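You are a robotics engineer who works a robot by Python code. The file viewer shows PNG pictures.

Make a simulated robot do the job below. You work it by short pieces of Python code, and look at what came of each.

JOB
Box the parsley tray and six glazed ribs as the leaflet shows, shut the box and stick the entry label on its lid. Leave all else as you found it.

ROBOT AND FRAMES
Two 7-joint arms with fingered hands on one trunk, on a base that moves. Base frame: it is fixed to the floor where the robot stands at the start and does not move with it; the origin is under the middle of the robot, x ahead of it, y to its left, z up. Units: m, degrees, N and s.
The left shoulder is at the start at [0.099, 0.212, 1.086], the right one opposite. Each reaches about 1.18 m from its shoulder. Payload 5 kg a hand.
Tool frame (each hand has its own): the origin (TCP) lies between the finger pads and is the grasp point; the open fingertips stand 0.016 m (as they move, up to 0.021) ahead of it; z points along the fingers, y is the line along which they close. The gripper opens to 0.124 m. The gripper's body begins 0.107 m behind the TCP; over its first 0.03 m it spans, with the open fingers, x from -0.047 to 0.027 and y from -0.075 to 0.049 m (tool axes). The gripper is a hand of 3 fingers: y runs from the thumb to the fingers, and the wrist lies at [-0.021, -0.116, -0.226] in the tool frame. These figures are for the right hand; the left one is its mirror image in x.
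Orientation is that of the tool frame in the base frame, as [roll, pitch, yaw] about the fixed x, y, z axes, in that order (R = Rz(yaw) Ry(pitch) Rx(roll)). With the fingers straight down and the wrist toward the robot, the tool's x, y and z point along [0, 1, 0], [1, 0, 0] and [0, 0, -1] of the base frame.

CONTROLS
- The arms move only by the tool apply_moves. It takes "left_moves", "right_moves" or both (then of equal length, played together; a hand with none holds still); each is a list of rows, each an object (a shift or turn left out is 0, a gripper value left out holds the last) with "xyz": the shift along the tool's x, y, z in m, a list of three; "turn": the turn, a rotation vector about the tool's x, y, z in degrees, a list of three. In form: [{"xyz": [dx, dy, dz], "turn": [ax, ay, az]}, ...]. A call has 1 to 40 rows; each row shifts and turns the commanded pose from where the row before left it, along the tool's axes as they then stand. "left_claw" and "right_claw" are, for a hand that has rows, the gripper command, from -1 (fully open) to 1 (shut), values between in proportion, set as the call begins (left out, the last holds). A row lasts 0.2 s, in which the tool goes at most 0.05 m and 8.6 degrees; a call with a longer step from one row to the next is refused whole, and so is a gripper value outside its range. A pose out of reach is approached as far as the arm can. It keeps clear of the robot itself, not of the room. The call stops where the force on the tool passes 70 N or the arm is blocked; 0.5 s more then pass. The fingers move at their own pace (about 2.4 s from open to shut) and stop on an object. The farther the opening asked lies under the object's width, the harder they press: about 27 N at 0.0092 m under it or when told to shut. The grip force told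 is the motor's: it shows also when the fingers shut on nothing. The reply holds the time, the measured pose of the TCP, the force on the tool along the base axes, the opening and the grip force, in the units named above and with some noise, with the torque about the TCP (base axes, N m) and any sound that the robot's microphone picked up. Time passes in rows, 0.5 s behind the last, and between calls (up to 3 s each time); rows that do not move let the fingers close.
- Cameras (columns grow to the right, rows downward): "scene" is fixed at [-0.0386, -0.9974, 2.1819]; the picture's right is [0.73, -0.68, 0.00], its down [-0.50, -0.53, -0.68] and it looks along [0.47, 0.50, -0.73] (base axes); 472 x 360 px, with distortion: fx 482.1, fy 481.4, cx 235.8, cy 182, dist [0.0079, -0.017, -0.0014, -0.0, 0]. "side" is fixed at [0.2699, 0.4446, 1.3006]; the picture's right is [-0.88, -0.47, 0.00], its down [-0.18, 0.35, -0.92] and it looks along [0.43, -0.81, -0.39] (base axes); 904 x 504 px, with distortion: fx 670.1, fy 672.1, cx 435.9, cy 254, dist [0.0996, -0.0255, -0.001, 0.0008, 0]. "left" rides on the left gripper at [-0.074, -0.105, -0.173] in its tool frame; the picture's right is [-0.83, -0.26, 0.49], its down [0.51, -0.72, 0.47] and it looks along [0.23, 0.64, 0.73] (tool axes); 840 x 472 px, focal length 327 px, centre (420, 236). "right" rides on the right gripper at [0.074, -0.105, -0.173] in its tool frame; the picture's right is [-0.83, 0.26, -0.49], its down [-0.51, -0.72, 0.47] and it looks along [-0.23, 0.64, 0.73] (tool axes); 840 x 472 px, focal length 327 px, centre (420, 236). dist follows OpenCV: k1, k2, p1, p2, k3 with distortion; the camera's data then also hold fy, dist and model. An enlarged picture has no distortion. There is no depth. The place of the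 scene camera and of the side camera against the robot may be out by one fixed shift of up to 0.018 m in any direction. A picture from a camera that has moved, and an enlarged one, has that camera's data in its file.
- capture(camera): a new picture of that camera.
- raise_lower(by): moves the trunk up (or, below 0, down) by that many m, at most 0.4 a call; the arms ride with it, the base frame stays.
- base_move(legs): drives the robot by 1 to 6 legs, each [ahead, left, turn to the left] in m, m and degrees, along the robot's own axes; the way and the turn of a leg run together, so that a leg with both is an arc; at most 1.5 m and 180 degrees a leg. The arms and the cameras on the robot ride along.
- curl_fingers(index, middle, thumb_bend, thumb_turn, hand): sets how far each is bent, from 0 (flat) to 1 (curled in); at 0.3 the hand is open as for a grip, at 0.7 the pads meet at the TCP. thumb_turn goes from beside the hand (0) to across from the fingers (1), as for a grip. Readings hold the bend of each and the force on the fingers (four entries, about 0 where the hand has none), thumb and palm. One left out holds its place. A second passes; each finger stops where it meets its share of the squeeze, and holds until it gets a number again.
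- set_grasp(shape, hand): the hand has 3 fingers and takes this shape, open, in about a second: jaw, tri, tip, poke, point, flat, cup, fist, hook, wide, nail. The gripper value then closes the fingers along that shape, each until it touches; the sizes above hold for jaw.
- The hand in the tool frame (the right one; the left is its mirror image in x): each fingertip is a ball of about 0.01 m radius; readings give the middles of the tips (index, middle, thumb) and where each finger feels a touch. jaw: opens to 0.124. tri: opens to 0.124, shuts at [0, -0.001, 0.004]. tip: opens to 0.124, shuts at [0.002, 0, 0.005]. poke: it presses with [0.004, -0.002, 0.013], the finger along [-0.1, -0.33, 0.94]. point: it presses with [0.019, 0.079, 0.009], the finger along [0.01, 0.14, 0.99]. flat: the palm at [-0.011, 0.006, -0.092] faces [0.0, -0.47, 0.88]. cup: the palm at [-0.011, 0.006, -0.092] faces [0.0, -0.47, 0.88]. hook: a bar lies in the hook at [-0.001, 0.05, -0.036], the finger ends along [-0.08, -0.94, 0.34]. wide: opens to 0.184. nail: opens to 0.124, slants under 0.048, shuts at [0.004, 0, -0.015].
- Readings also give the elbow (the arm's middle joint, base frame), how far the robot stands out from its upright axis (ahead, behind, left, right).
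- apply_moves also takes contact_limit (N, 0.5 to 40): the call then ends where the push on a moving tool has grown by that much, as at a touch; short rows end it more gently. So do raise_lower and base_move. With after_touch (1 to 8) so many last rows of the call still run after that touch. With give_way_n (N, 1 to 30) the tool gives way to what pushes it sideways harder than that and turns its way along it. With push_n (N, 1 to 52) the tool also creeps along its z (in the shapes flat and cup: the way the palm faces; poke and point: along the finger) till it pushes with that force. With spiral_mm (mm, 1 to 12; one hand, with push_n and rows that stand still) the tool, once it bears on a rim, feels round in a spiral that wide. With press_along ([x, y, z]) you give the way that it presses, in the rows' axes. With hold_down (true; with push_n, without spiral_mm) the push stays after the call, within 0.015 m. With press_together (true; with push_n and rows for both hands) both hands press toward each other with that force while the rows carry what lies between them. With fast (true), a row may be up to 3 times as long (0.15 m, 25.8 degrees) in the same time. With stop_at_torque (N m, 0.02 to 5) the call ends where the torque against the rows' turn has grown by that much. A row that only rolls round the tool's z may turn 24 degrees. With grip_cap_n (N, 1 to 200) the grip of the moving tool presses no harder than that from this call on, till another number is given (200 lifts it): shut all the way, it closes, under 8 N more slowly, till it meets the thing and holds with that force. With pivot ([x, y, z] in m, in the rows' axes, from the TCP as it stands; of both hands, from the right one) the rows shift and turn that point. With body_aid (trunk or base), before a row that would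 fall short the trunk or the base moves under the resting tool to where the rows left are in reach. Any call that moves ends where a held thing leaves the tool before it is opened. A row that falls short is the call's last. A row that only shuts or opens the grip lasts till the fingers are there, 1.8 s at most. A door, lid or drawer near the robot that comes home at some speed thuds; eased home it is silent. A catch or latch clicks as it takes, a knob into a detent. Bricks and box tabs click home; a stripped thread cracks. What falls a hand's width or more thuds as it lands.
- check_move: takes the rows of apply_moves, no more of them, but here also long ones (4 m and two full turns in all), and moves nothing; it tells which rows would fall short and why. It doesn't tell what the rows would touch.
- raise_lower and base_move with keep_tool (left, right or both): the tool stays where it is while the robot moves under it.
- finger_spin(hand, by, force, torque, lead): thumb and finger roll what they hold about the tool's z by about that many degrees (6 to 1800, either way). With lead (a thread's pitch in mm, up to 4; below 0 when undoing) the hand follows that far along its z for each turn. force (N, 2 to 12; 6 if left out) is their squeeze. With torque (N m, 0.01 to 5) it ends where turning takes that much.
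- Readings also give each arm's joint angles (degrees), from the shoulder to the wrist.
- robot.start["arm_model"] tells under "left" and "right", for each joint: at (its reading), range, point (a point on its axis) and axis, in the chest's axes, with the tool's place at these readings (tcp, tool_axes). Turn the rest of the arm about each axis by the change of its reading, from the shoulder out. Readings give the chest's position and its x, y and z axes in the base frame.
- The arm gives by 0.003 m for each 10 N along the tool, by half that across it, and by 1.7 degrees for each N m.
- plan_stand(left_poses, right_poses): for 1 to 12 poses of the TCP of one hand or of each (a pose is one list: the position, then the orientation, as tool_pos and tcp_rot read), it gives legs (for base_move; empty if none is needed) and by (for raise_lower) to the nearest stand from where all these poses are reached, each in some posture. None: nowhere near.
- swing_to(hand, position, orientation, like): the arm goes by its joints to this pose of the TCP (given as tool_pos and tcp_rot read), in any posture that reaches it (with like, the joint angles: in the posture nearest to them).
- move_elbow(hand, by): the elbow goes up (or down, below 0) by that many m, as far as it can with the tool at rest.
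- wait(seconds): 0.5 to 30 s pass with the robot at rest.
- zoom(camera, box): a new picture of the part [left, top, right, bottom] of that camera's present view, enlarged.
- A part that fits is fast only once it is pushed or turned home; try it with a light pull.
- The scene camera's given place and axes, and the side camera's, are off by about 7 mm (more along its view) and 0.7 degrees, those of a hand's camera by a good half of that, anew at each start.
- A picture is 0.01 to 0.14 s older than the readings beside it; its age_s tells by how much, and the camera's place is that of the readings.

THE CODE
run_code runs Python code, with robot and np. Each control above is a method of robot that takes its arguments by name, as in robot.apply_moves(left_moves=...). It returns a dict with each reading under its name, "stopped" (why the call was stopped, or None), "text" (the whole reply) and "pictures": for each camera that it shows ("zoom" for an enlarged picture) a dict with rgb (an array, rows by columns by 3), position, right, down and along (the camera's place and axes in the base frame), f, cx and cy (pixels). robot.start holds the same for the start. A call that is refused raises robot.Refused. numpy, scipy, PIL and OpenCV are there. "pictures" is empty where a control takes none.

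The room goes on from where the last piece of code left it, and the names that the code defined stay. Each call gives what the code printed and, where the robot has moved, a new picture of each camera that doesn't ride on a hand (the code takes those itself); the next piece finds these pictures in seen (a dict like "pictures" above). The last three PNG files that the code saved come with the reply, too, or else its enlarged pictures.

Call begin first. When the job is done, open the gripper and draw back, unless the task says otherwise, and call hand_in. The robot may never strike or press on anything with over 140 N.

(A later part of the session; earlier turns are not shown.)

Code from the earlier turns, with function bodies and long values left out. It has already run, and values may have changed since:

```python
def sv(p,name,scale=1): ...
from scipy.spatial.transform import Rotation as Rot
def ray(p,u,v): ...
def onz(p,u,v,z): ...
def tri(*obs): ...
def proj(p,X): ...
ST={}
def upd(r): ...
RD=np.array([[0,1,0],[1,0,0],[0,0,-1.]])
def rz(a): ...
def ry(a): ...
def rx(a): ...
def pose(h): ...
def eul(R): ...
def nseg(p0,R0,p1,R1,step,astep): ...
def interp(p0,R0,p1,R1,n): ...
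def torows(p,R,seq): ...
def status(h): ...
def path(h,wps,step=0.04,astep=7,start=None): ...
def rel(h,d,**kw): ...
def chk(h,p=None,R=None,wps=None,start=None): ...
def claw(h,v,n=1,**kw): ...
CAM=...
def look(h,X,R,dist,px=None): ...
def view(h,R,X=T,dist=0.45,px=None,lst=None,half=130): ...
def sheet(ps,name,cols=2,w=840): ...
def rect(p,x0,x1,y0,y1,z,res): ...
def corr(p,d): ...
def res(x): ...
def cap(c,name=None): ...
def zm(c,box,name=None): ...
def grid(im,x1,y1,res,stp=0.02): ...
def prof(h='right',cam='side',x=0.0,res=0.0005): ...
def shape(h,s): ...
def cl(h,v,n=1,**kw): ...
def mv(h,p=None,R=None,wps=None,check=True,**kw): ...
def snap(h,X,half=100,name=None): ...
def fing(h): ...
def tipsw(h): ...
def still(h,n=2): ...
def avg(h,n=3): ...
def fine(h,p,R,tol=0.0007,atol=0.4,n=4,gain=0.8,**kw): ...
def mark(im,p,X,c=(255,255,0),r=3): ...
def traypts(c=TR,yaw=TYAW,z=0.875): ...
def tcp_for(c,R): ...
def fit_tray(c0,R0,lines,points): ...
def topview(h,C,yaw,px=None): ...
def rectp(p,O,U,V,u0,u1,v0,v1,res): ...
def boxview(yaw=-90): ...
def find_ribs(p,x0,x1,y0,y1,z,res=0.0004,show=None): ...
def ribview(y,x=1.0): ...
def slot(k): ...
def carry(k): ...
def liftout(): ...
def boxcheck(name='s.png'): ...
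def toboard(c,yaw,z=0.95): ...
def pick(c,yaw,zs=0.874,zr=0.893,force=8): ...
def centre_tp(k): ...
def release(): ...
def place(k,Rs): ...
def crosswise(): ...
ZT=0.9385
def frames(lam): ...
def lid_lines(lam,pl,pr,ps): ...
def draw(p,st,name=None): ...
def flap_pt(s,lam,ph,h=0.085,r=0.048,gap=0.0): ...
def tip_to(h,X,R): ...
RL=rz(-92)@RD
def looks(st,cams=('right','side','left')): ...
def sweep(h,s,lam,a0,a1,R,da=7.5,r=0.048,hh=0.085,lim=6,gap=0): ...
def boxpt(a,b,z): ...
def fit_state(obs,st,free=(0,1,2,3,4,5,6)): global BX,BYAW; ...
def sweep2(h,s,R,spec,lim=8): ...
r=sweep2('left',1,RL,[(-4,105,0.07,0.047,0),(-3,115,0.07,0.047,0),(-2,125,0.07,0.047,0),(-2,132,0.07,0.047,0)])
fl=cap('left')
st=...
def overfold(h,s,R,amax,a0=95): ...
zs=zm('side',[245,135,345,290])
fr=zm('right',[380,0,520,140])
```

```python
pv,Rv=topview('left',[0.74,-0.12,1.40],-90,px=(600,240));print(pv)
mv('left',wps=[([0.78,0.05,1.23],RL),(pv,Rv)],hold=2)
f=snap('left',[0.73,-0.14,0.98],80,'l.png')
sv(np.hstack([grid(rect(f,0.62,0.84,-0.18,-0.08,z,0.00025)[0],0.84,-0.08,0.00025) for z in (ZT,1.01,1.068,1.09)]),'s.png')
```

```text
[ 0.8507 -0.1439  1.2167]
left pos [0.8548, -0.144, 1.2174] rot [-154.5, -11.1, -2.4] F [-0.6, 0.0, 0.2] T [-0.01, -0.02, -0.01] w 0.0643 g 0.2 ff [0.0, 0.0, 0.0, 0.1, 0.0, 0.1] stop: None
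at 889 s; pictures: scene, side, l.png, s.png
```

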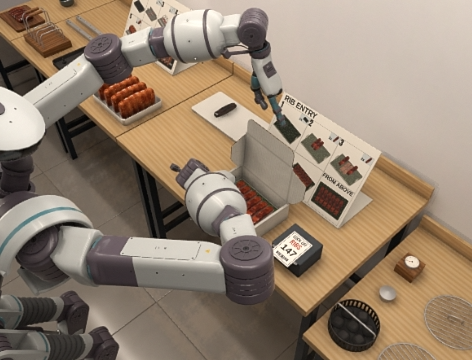

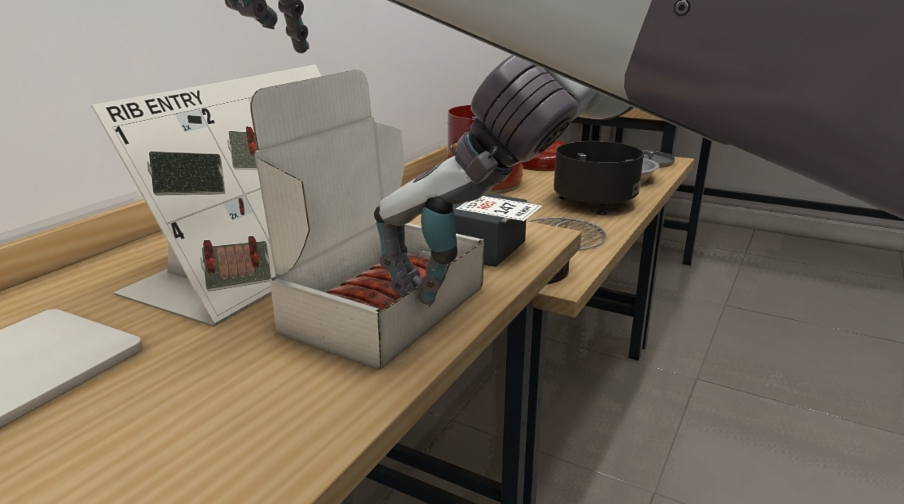

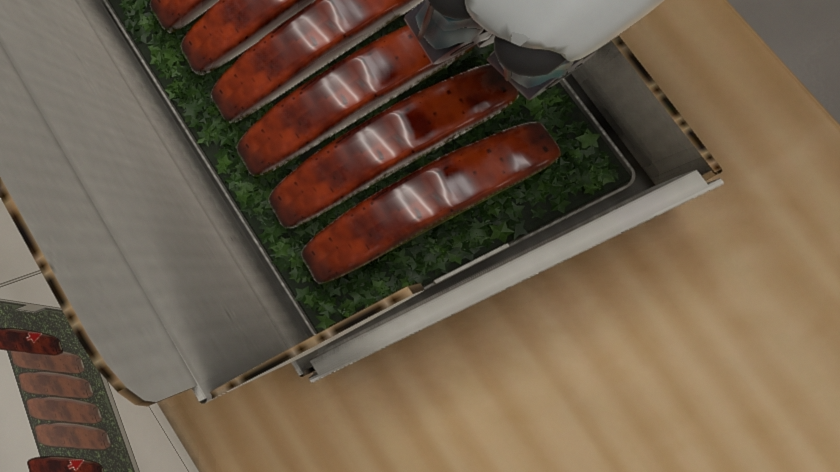

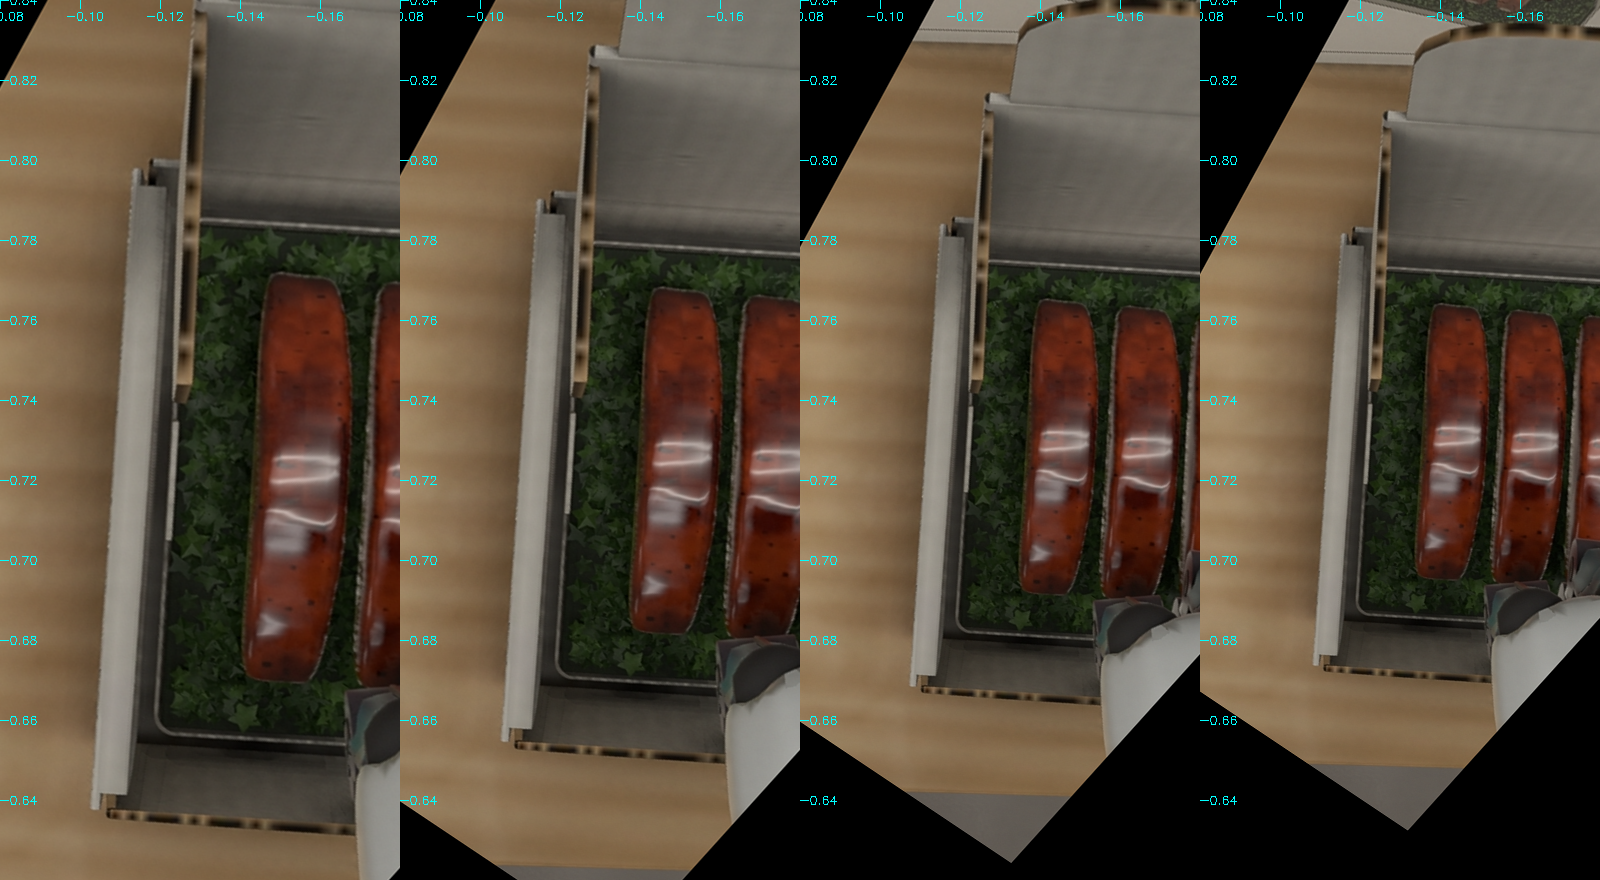

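```python
BX=np.array([0.7113,-0.2322]);BYAW=-3.7
FB=0.1112  # flap mid-plane at the crease
def flap_mid(s,lam,ph,h,r):
    H,u,n,by=frames(lam);a=np.radians(ph)
    d=np.cos(a)*by*s+np.sin(a)*n;m=-np.cos(a)*n+np.sin(a)*by*s
    return H+by*s*FB+u*h+d*r,m
RL=rz(-93.7)@RD
mv('left',[0.755,-0.08,1.22],RL)
shape('left','tip');cl('left',0.0,5);fing('left')
X,m=flap_mid(1,6,91,0.112,0.052);print(X)
Xi=X-m*0.02
mv('left',wps=[(tip_to('left',Xi+[0,0,0.07],RL),RL),(tip_to('left',Xi,RL),RL)],step=0.015,contact_limit=2.5)
def pushout(h,s,R,lam,ph):
    X,m=flap_mid(s,lam,ph,0.112,0.052)
    p0=pose(h)[0]
    r=mv(h,tip_to(h,X-m*0.0105,R),R,step=0.004,hold=3,contact_limit=4);print(r.get(h+'_mean force'),r.get(h+'_touch'))
    z=zm('side',[245,135,345,290],'z2.png')
    mv(h,p0,R,step=0.006,hold=2,quiet=True)
pushout('left',1,RL,6,70)
fr=zm('right',[380,0,520,140],'r.png')
```

```text
left pos [0.7546, -0.0763, 1.22] rot [-179.9, -0.3, -3.9] F [0.6, -0.7, -0.2] T [-0.03, 0.01, 0.01] w 0.0669 g 0.1 ff [0.1, 0.1, 0.0, 0.0, 0.1, 0.1] stop: None
tip 0.062 [[0.0003, 0.0397, 0.0049], [0.0133, -0.004, -0.0564], [0.0003, -0.0419, 0.0044]] [0.49, 0.93, 0.5, 1.0] [0.0, 0.0, 0.0, 0.0, 0.0, 0.0]
[ 0.7551 -0.1245  1.0553]
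left pos [0.7548, -0.1081, 1.0595] rot [-179.8, 0.1, -3.8] F [-0.5, -0.4, -0.1] T [-0.02, 0.0, -0.01] w 0.062 g 0.1 ff [0.0, 0.1, 0.1, 0.0, 0.0, 0.0] stop: None
left pos [0.7569, -0.0768, 1.0602] rot [179.7, -0.1, -3.7] F [0.0, -1.2, 0.4] T [-0.01, 0.01, -0.03] w 0.0628 g 0.0 ff [0.3, 0.0, 0.0, 0.0, 0.1, 0.1] stop: None
[0.07, -0.52, 0.08] [[0.0031, 0.0322, 0.0054], None, None]
at 906 s; pictures: scene, side, z2.png, r.png
```

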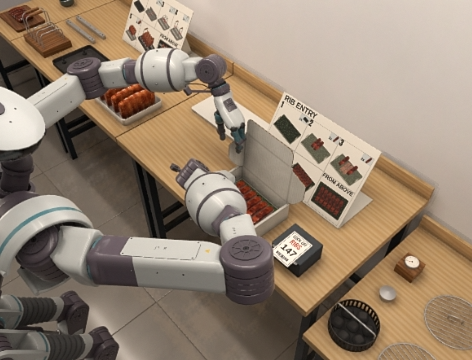

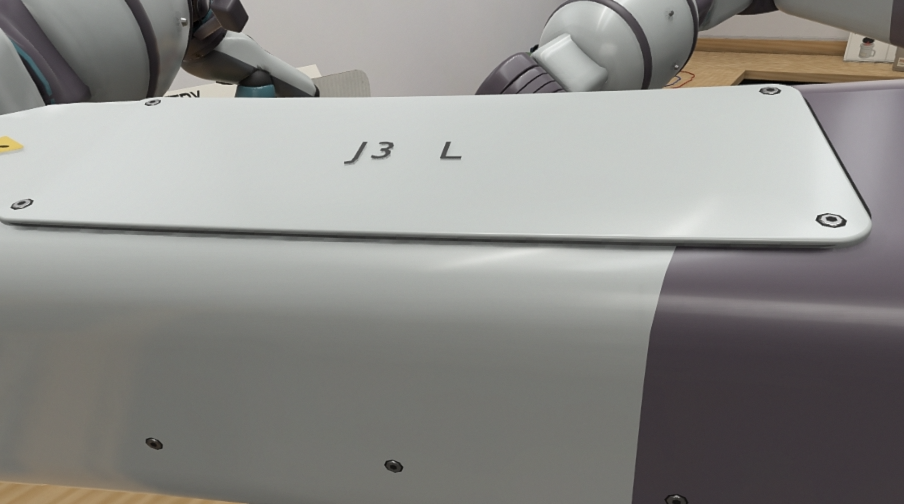

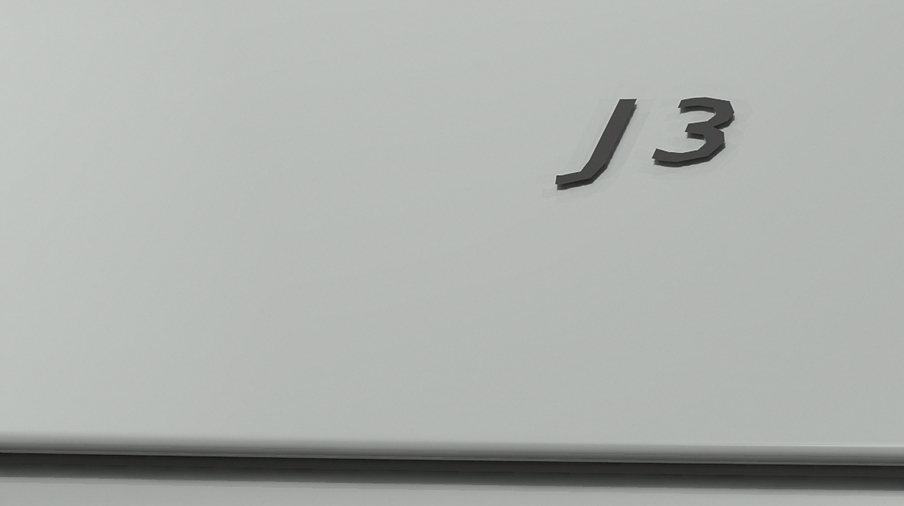

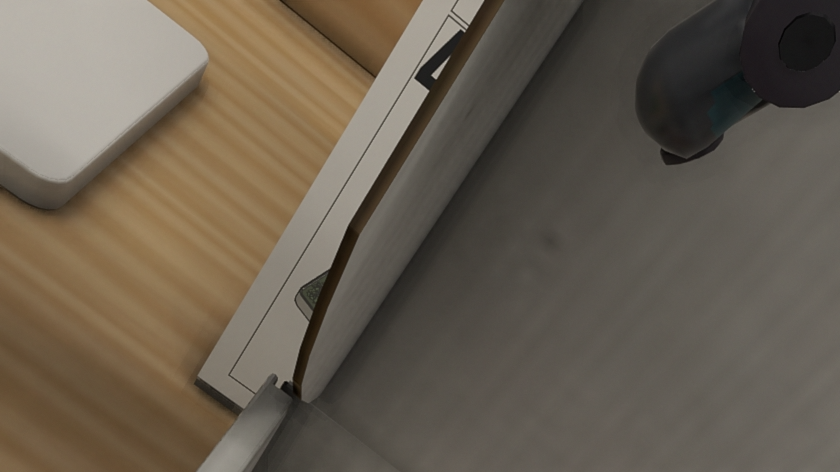

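```python
def thumb_to(h,X,R):return np.array(X)-R@np.array(ST[h+'_fingertips'][2])
p0=pose('left')[0]
X,m=flap_mid(1,6,84,0.112,0.052)
r=mv('left',thumb_to('left',X+m*0.0115,RL),RL,step=0.004,hold=2,contact_limit=3);print(r.get('left_touch'))
a=zm('right',[380,0,520,140])
mv('left',p0,RL,step=0.006,hold=2,quiet=True)
b=zm('right',[380,0,520,140]);sheet([a,b],'s.png')
```

```text
left pos [0.7537, -0.1478, 1.0597] rot [180.0, -0.1, -3.4] F [-0.2, 0.4, 0.0] T [0.03, -0.03, 0.02] w 0.0622 g 0.1 ff [0.0, 0.1, 0.0, 0.0, 0.1, 0.1] stop: None
None
at 910 s; pictures: scene, side, s.png
```

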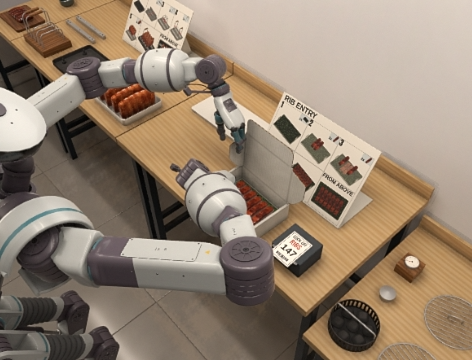

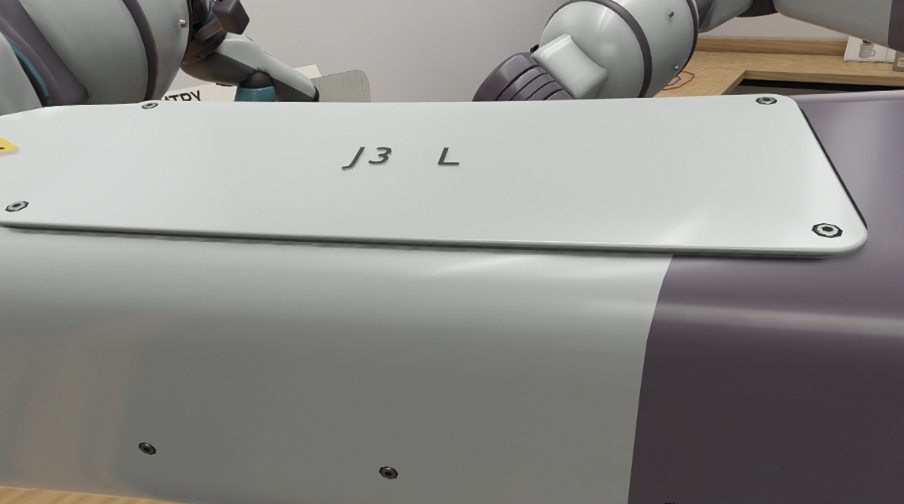

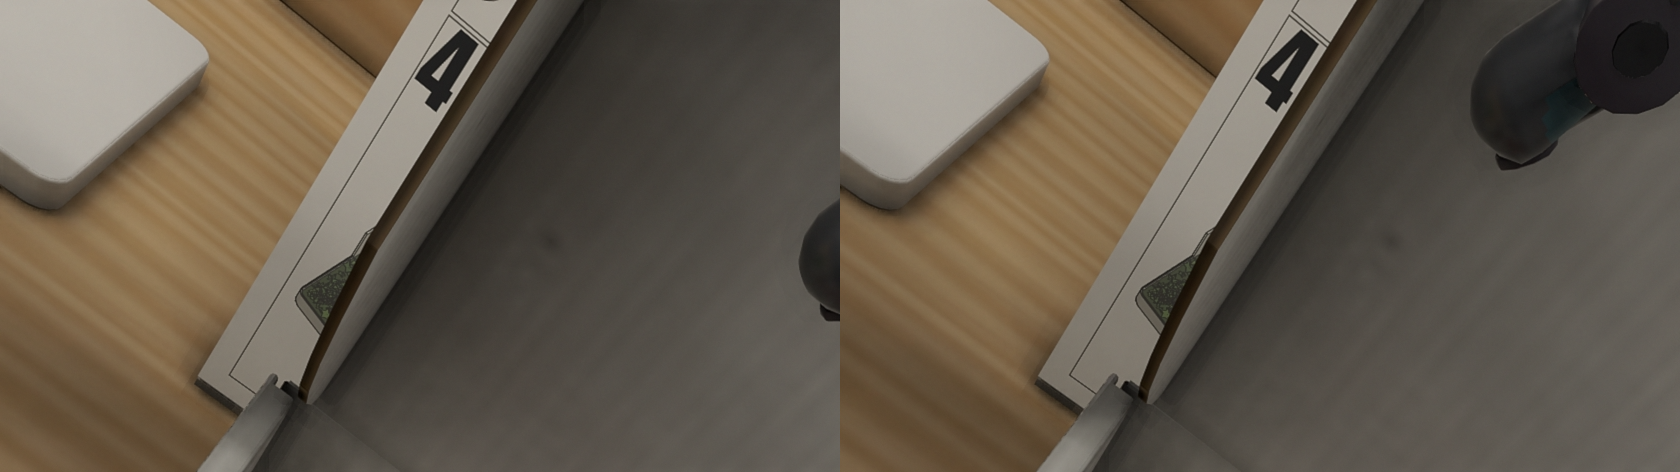

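```python
X,m=flap_mid(1,6,88.2,0.112,0.052)
r=mv('left',thumb_to('left',X+m*0.0115,RL),RL,step=0.004,hold=2,contact_limit=3)
mv('left',p0,RL,step=0.006,hold=2,quiet=True)
b=zm('right',[380,0,520,140],'r.png')
mv('left',wps=[(p0+[0,0,0.16],RL),(pv,Rv)],hold=2,quiet=True)
f=snap('left',[0.73,-0.14,0.98],80)
sv(np.hstack([grid(rect(f,0.62,0.84,-0.18,-0.08,z,0.00025)[0],0.84,-0.08,0.00025) for z in (ZT,1.068,1.09)]),'s.png')
```

```text
left pos [0.7546, -0.1528, 1.0613] rot [179.9, -0.1, -3.9] F [-0.4, -0.3, -0.5] T [0.0, 0.0, 0.01] w 0.0622 g 0.0 ff [0.1, 0.0, 0.0, 0.0, 0.1, 0.0] stop: None
at 918 s; pictures: scene, side, r.png, s.png
```

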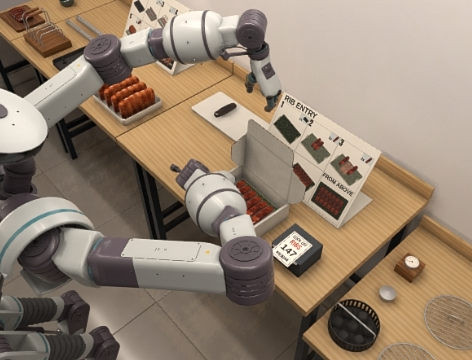

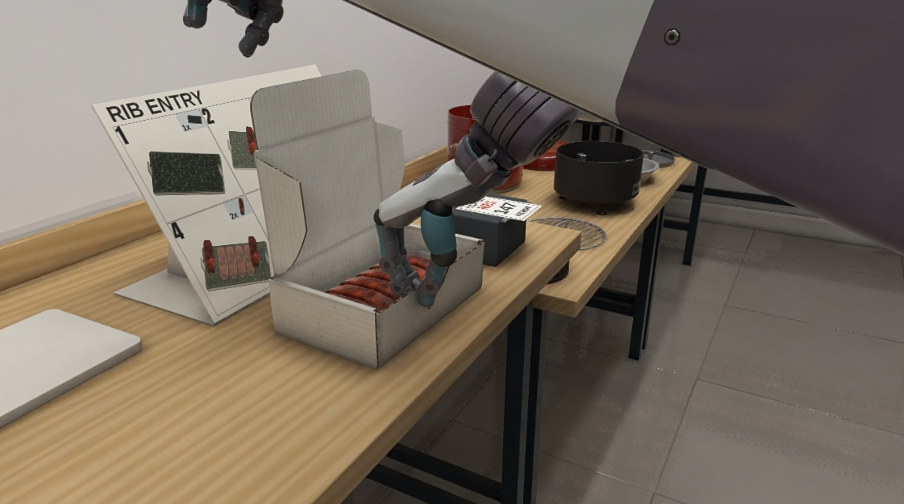

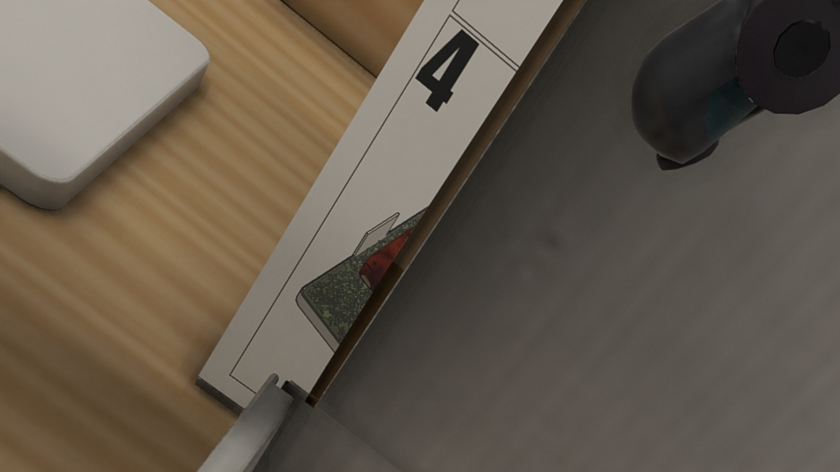

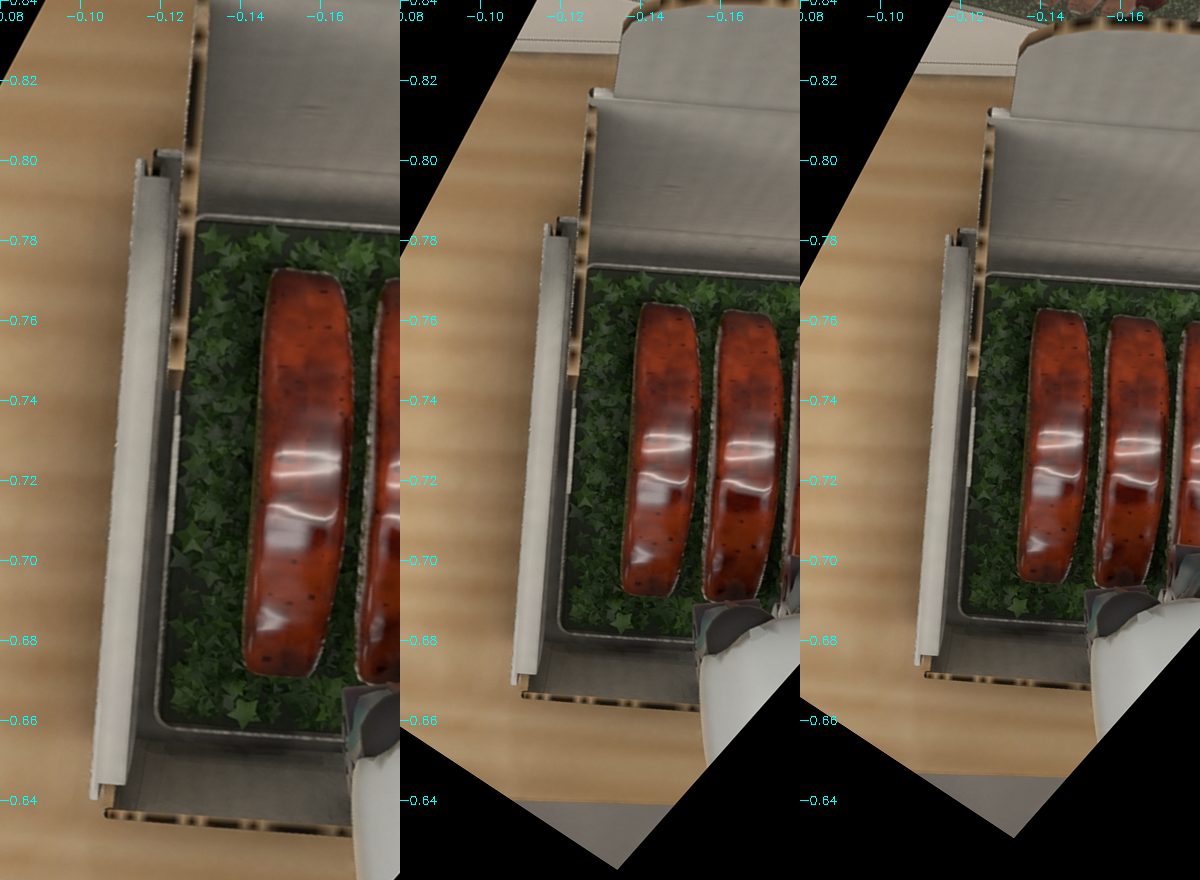

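```python
def edge_x(p,row=100):
    a=p['rgb'][row-2:row+3].astype(float).mean(0);g=a.mean(1)
    xs=np.arange(380,600);br=(a[xs,0]-a[xs,2])/(g[xs]+1)
    m=(br>0.4)&(g[xs]<90)
    return xs[m].mean() if m.any() else None
print(edge_x(b))
mv('left',wps=[(p0+[0,0,0.16],RL),(p0+[0,0,0.03],RL)],quiet=True)
mv('left',p0,RL,step=0.01,contact_limit=2.5,quiet=True)
rel('left',[0,0.008,0],step=0.004,quiet=True)
for i in range(14):
    b=zm('right',[380,0,520,140]);e=edge_x(b);print(i,e,pose('left')[0])
    if e is None or e<491:break
    upd(robot.apply_moves(left_moves=[{'xyz':[0,-0.0009,0]},{'xyz':[0,0,0]}]))
mv('left',p0,RL,step=0.006,hold=2,quiet=True)
b=zm('right',[380,0,520,140],'r.png');print(edge_x(b))
```

```text
507.5
0 515.5 [ 0.7565 -0.1004  1.0618]
1 515.0 [ 0.759  -0.0984  1.0628]
2 515.0 [ 0.7589 -0.0983  1.0626]
3 515.5 [ 0.7591 -0.0979  1.0626]
4 515.5 [ 0.7586 -0.0982  1.0626]
5 515.5 [ 0.7594 -0.0958  1.0615]
6 515.0 [ 0.7594 -0.0956  1.0604]
7 515.5 [ 0.759  -0.094   1.0614]
8 508.0 [ 0.7577 -0.0931  1.0607]
9 498.0 [ 0.7583 -0.0921  1.0606]
10 492.0 [ 0.7586 -0.0901  1.0619]
11 483.5 [ 0.7602 -0.0897  1.06  ]
484.0
at 931 s; pictures: scene, side, r.png
```

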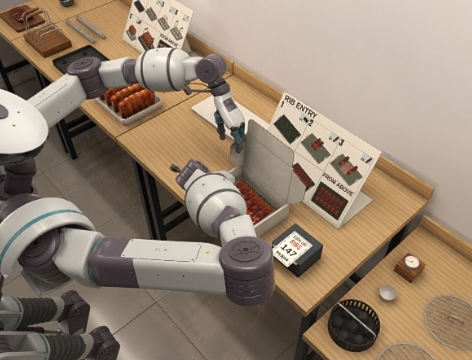

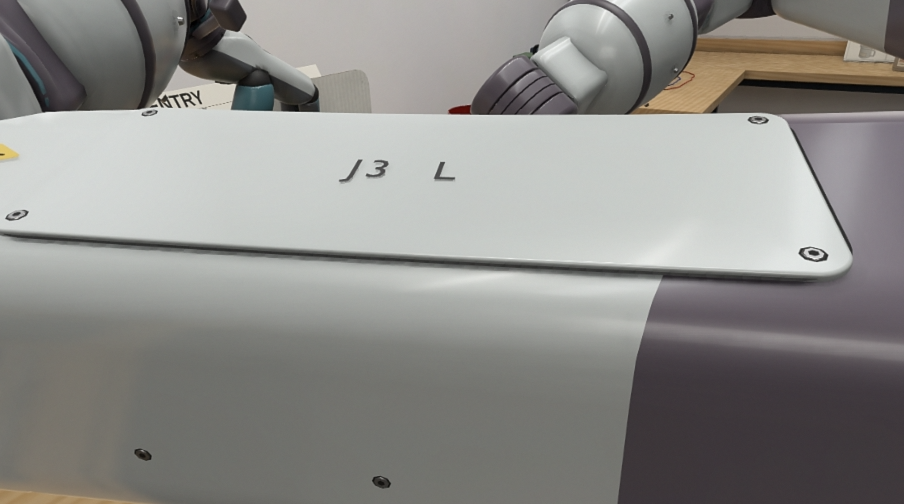

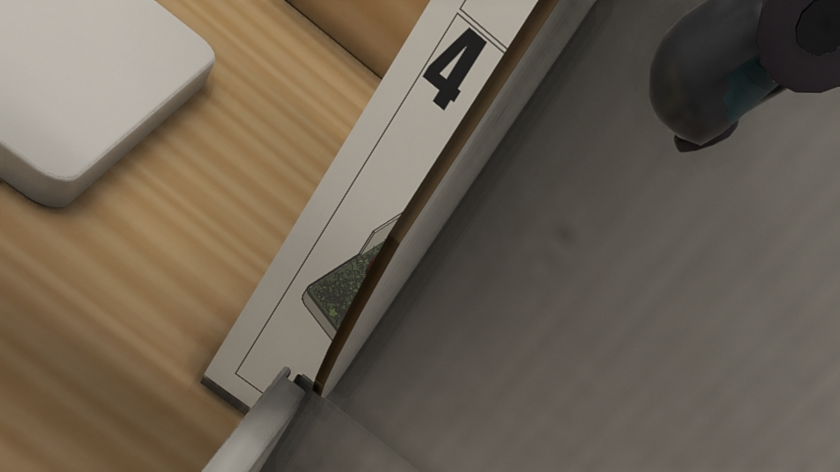

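```python
mv('left',[0.758,-0.143,1.06],RL,step=0.008,quiet=True)
e0=edge_x(zm('right',[380,0,520,140]));print(e0)
for i in range(20):
    upd(robot.apply_moves(left_moves=[{'xyz':[0,0.0006,0]},{'xyz':[0,0,0]}]))
    b=zm('right',[380,0,520,140]);e=edge_x(b);print(i,e,pose('left')[0])
    if e is None or e>e0+8:break
mv('left',p0,RL,step=0.006,hold=2,quiet=True)
b=zm('right',[380,0,520,140],'r.png');print(edge_x(b))
mv('left',wps=[(p0+[0,0,0.16],RL),(pv,Rv)],hold=2,quiet=True)
f=snap('left',[0.73,-0.14,0.98],80)
sv(np.hstack([grid(rect(f,0.62,0.84,-0.18,-0.08,z,0.00025)[0],0.84,-0.08,0.00025) for z in (ZT,1.068,1.09)]),'s.png')
```

```text
484.0
0 483.0 [ 0.7563 -0.1438  1.0609]
1 483.0 [ 0.757  -0.1448  1.0606]
2 483.0 [ 0.7575 -0.1458  1.0601]
3 483.5 [ 0.7561 -0.1468  1.0599]
4 483.0 [ 0.7565 -0.1469  1.0605]
5 483.5 [ 0.7566 -0.1468  1.0605]
6 483.0 [ 0.7564 -0.1474  1.0604]
7 483.5 [ 0.7572 -0.148   1.0602]
8 485.0 [ 0.7558 -0.1498  1.0609]
9 485.0 [ 0.7558 -0.1498  1.0609]
10 487.0 [ 0.7554 -0.15    1.0608]
11 495.0 [ 0.7557 -0.1497  1.0607]
494.0
at 944 s; pictures: scene, side, r.png, s.png
```

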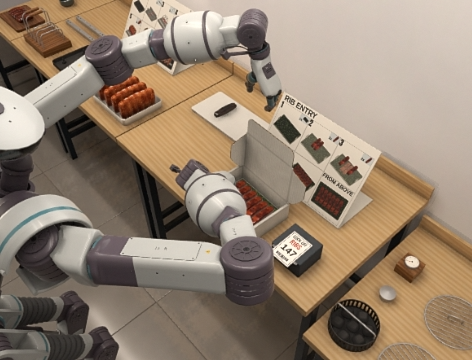

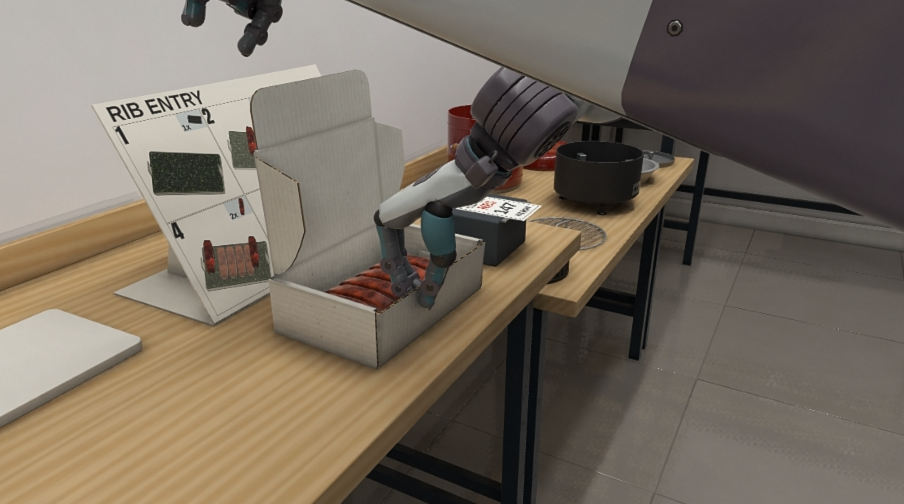

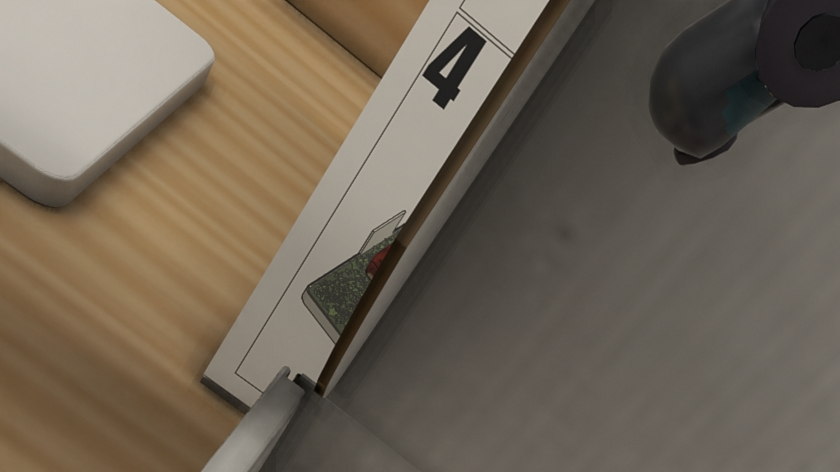

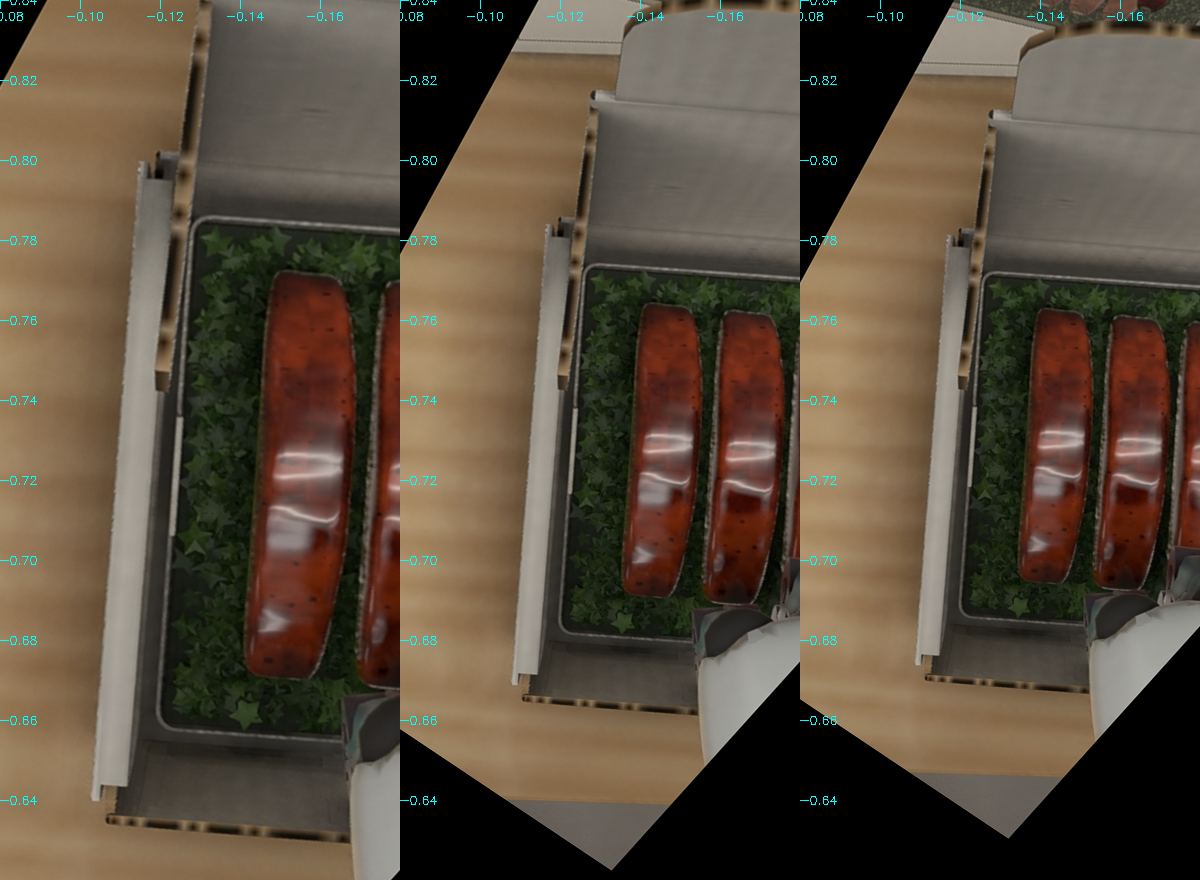

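```python
mv('left',[0.78,0.08,1.25],rz(-45)@RD,quiet=True)
rel('right',[0,0,0.0015],step=0.001)
cl('right',0.55,4);fing('right')
rel('right',[0,0,0.05],step=0.01,contact_limit=3)
mv('right',wps=[([0.60,-0.28,1.08],RD),([0.56,-0.44,1.28],RD)],quiet=True)
shape('left','jaw');cl('left',0.55,5)
fr=snap('right',[0.72,-0.24,1.0],145)
zs=zm('side',[215,55,505,370])
BX=np.array([0.7125,-0.2322]);BYAW=-4.2
draw(fr,(6,88,0,0),'r.png');draw(zs,(6,88,0,0),'z1.png')
def tuck_pose(lam,ps,al,b=-0.085,r=0.040,lead=0):
    H,u,n,by=frames(lam);C=H+u*0.153;a=np.radians(ps)
    d=np.cos(a)*u+np.sin(a)*n;P=C+by*b+d*r
    a=np.radians(ps+lead);d=np.cos(a)*u+np.sin(a)*n;m=np.cos(a)*n-np.sin(a)*u
    z=np.cos(np.radians(al))*by-np.sin(np.radians(al))*d;y=m
    return P-z*0.004,np.array([np.cross(y,z),y,z]).T
for al in(0,25,45):
    P0,Q0=tuck_pose(6,0,al)
    wp=[([0.70,-0.50,1.28],rz(90)@RD),(P0-Q0[:,2]*0.06,Q0)]+[tuck_pose(6,ps,al) for ps in(0,25,50,75,100)]
    try:print(al,robot.check_move(right_moves=path('right',wp,0.2,25))['text'].split('\n')[0])
    except Exception as e:print(al,e)
```

```text
right pos [0.6337, -0.188, 0.9079] rot [-179.6, 0.1, 89.7] F [2.7, 1.8, 4.6] T [0.01, -0.04, 0.03] w 0.0 g 19.9 ff [12.6, 8.6, 0.0, 0.0, 18.3, 0.1] stop: None
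jaw 0.0264 [[0.0083, 0.0228, 0.0045], [-0.015, 0.0234, 0.0048], [0.0001, -0.0245, 0.0043]] [0.61, 0.61, 0.62, 1.0] [0.0, 0.0, 0.0, 0.0, 0.0, 0.0]
right pos [0.6338, -0.1878, 0.9608] rot [-179.6, 0.1, 89.7] F [-0.6, 0.4, 0.1] T [-0.03, 0.0, -0.01] w 0.0264 g 0.1 ff [0.0, 0.0, 0.1, 0.0, 0.1, 0.0] stop: None
0 right hand would fall short: row 8, 9, 10, 11, 12, 13, 14 (row 8: joint 1, 5 at its end (1 is at the shoulder); short by 0.027 m and 15.0 degrees; another posture of the arm reaches the last pose; with body_aid the robot looks for a place from which the rows are in reach)
25 right hand would fall short: row 8, 9, 10, 11, 12, 13, 14 (row 8: joint 5, 6 at its end (1 is at the shoulder); short by 0.017 m and 9.0 degrees; another posture of the arm reaches the last pose; with body_aid the robot looks for a place from which the rows are in reach)
45 right hand would fall short: row 7, 8, 9, 10, 11, 12, 13 (row 7: joint 5, 6 at its end (1 is at the shoulder); short by 0.016 m and 8.0 degrees; another posture of the arm reaches the last pose; with body_aid the robot looks for a place from which the rows are in reach)
at 961 s; pictures: scene, side, r.png, z1.png
```

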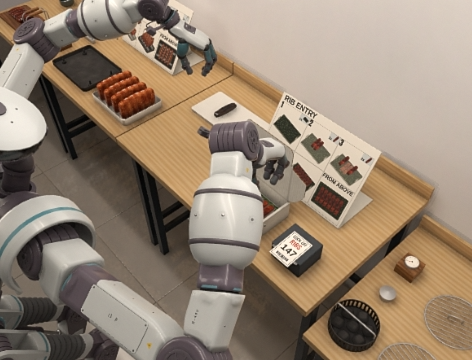

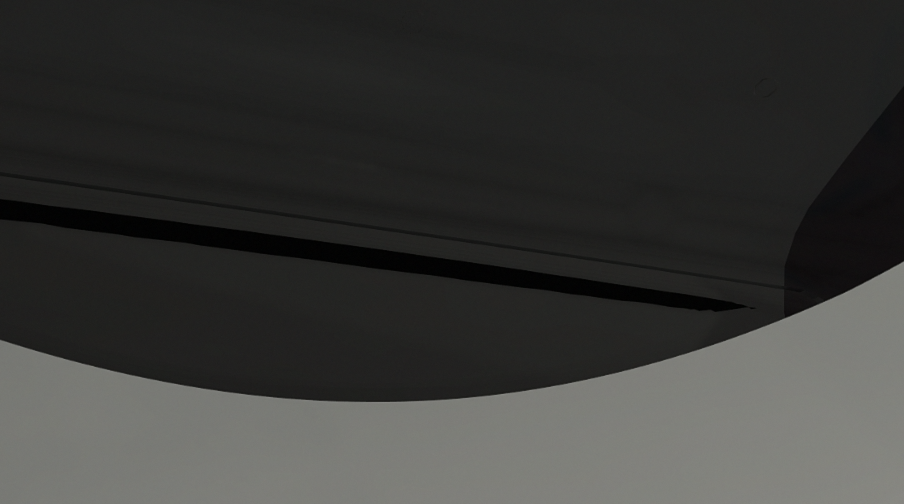

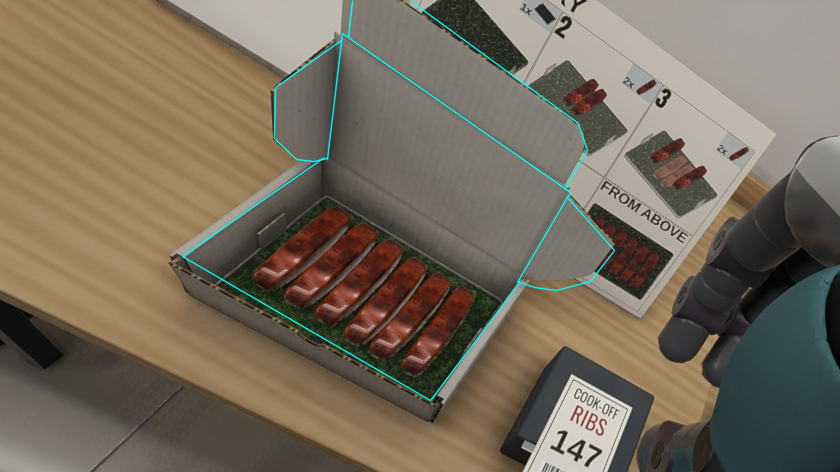

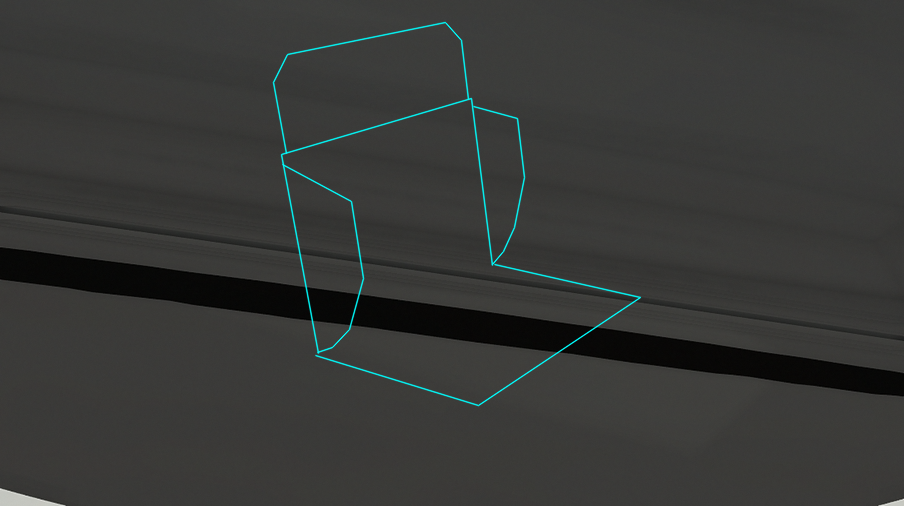

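```python
AM=robot.start['arm_model']
def chest():
    return np.array(ST['chest position']),np.array(ST['chest axes']).T
def fk(h,q,full=False):
    m=AM[h];Rr=np.eye(3);t=np.zeros(3);pts=[];axs=[]
    for i in range(7):
        a=np.array(m['axis'][i]);p=np.array(m['point'][i])
        pts.append(Rr@p+t);axs.append(Rr@a)
        Q=Rot.from_rotvec(a/np.linalg.norm(a)*np.radians(q[i]-m['at'][i])).as_matrix()
        t=t+Rr@(p-Q@p);Rr=Rr@Q
    c,C=chest();P=c+C@(Rr@np.array(m['tcp'])+t);R=C@Rr@np.array(m['tool_axes']).T
    if full:return P,R,c+np.array(pts)@C.T,np.array(axs)@C.T
    return P,R
for h in('left','right'):
    P,R=fk(h,ST[h+'_joint angles']);print(P-pose(h)[0],np.degrees(Rot.from_matrix(R.T@pose(h)[1]).magnitude()))
def ik(h,P,R,q0,it=60):
    rg=np.array(AM[h]['range']);lo,hi=rg[:,0]+3,rg[:,1]-3;q=np.clip(np.array(q0,float),lo,hi)
    for k in range(it):
        p,Q,pts,axs=fk(h,q,True)
        e=np.r_[P-p,0.3*Rot.from_matrix(R@Q.T).as_rotvec()]
        if np.linalg.norm(e)<5e-4 and k>3:break
        J=np.vstack([np.cross(axs,p-pts).T,0.3*axs.T])
        x=(2*q-lo-hi)/(hi-lo);Wi=np.diag(np.clip(1-x**6,0.02,1))
        Jp=Wi@J.T@np.linalg.inv(J@Wi@J.T+1e-4*np.eye(6))
        dq=Jp@e+(np.eye(7)-Jp@J)@(-0.05*x**5)*(k<it-15)
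        dq*=min(1,0.3/np.abs(dq).max());q=np.clip(q+np.degrees(dq),lo,hi)
    return q,np.linalg.norm(e)
def track(h,poses,q):
    out=[]
    for P,R in poses:
        q,e=ik(h,P,R,q,40)
        if e>0.002:return None
        out.append(q)
    return np.array(out)
rng=np.random.default_rng(0)
def search(h,poses,n=25):
    rg=np.array(AM[h]['range']);res=[]
    for i in range(n):
        q,e=ik(h,*poses[0],rng.uniform(rg[:,0],rg[:,1]))
        if e>0.002:continue
        T_=track(h,poses,q)
        if T_ is None:continue
        mg=np.minimum(T_-rg[:,0],rg[:,1]-T_).min()
        res.append((mg,T_))
    res.sort(key=lambda x:-x[0]);return res
for al in(0,25,45):
    ps=[tuck_pose(6,a,al) for a in(0,20,40,60,80,100)]
    res=search('right',ps)
    print('al',al,len(res))
    for mg,T_ in res[:4]:print('  margin %.0f'%mg,np.round(T_[0]),np.round(T_[-1]),'elbow',fk('right',T_[0],True)[2][3],fk('right',T_[-1],True)[2][3])
print(ST['right_joint angles'])
```

```text
[ 0.0011 -0.0026 -0.0003] 0.04353955181500118
[ 0.0005 -0.0005 -0.0016] 0.10976461205749506
al 0 0
al 25 0
al 45 0
[-4.2, 96.0, 68.5, 119.3, 91.4, -87.8, 34.7]
at 961 s; pictures: none, as the robot has not moved
```

```python
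def tuck_pose(lam,ps,al,b=-0.085,r=0.040,lead=0,thumb_in=False):
    H,u,n,by=frames(lam);C=H+u*0.153;a=np.radians(ps)
    d=np.cos(a)*u+np.sin(a)*n;P=C+by*b+d*r
    a=np.radians(ps+lead);d=np.cos(a)*u+np.sin(a)*n;m=np.cos(a)*n-np.sin(a)*u
    z=np.cos(np.radians(al))*by-np.sin(np.radians(al))*d;y=-m if thumb_in else m
    return P-z*0.004,np.array([np.cross(y,z),y,z]).T
def feas(h,P,R,n=8):
    rg=np.array(AM[h]['range'])
    for i in range(n):
        q,e=ik(h,P,R,rng.uniform(rg[:,0],rg[:,1]) if i else ST[h+'_joint angles'],45)
        if e<0.002:return q
import time;t0=time.time()
for ti in(False,True):
  for al in(-20,0,30,60,90):
    print('thumb_in',ti,'al',al,[int(feas('right',*tuck_pose(6,a,al,thumb_in=ti),n=5) is not None) for a in(0,20,40,60,80,100)])
print(time.time()-t0)
```

```text
thumb_in False al -20 [0, 0, 0, 0, 1, 1]
thumb_in False al 0 [0, 0, 1, 1, 1, 1]
thumb_in False al 30 [0, 0, 1, 1, 1, 1]
thumb_in False al 60 [0, 1, 1, 1, 1, 1]
thumb_in False al 90 [0, 1, 1, 1, 1, 1]
thumb_in True al -20 [1, 1, 1, 1, 1, 1]
thumb_in True al 0 [1, 1, 1, 1, 1, 1]
thumb_in True al 30 [1, 1, 1, 1, 1, 1]
thumb_in True al 60 [1, 1, 1, 1, 1, 1]
thumb_in True al 90 [1, 1, 1, 1, 1, 1]
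4.44047999382019
at 961 s; pictures: none, as the robot has not moved
```

```python
def hold_wall(h,b,press=0.002):
    Rh=rz(BYAW)@RD;ph=boxpt(-0.0783,b,0.931)
    mv(h,ph+[0,0,0.045],Rh,claw=0.55,quiet=True)
    fine(h,ph+[0,0,0.04],Rh,tol=0.001,n=2)
    r=mv(h,ph,Rh,step=0.005,contact_limit=2.5,quiet=True);assert not r['stopped']
    fine(h,ph,Rh,tol=0.001,n=2)
    r=cl(h,1,4,grip_cap_n=27);print(r.get(h+'_touch'))
    rel(h,[0,0,-press],step=0.001,hold=2)
mv('right',[0.60,-0.56,1.25],RD,quiet=True)
mv('left',wps=[([0.66,0.0,1.15],RD),([0.63,-0.17,1.05],RD)],quiet=True)
hold_wall('left',0.045)
AL=25
P0,Q0=tuck_pose(6,0,AL,b=-0.08,r=0.043,thumb_in=True)
wp=[(P0-Q0[:,2]*0.10+[-0.05,0,0.02],Q0),(P0-Q0[:,2]*0.06,Q0)]+[tuck_pose(6,ps,AL,b=-0.08,r=0.043,thumb_in=True) for ps in(0,25,50,72)]
print(robot.check_move(right_moves=path('right',wp,0.1,15))['text'])
for P,Q in wp:print(P,'wrist',P+Q@[-0.021,-0.116,-0.226],'cam',P+Q@CAM['right'][0])
```

```text
fine err mm [-0.406  -1.4137 -1.9   ] deg 0.61 F [0.2, 0.6, -1.2]
fine err mm [-0.106   0.1863 -1.4   ] deg 0.36 F [0.1, -0.5, -0.3]
[[-0.008, -0.004, 0.0053], [0.0147, -0.0039, 0.0037], [-0.0005, -0.0071, 0.0022]]
left pos [0.6374, -0.1815, 0.9291] rot [179.6, 0.1, 85.9] F [0.7, 2.7, 3.5] T [0.01, -0.06, 0.05] w 0.0001 g 26.8 ff [18.5, 7.8, 0.0, 0.0, 24.7, 0.0] stop: None
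right hand would fall short: row 10, 11, 12, 13 (row 10: joint 1, 5 at its end (1 is at the shoulder); short by 0.012 m and 14.0 degrees; another posture of the arm reaches the last pose; with body_aid the robot looks for a place from which the rows are in reach)
right fingertips at the last pose, as now bent (base frame): [[0.764, -0.314, 1.134], [0.782, -0.325, 1.126], [0.75, -0.317, 1.088]]
[ 0.7513 -0.4134  1.1971] wrist [ 0.6286 -0.6187  1.2853] cam [ 0.6526 -0.5321  1.3475]
[ 0.8022 -0.3772  1.1603] wrist [ 0.6795 -0.5824  1.2485] cam [ 0.7035 -0.4958  1.3107]
[ 0.8036 -0.3227  1.1351] wrist [ 0.6808 -0.528   1.2233] cam [ 0.7049 -0.4413  1.2855]
[ 0.7844 -0.3213  1.1329] wrist [ 0.6345 -0.5246  1.1675] cam [ 0.6307 -0.4359  1.2313]
[ 0.768  -0.3201  1.1228] wrist [ 0.6161 -0.5232  1.0972] cam [ 0.5863 -0.4326  1.1507]
[ 0.7582 -0.3194  1.1088] wrist [ 0.6258 -0.524   1.034 ] cam [ 0.5787 -0.4321  1.0699]
at 975 s; pictures: scene, side
```

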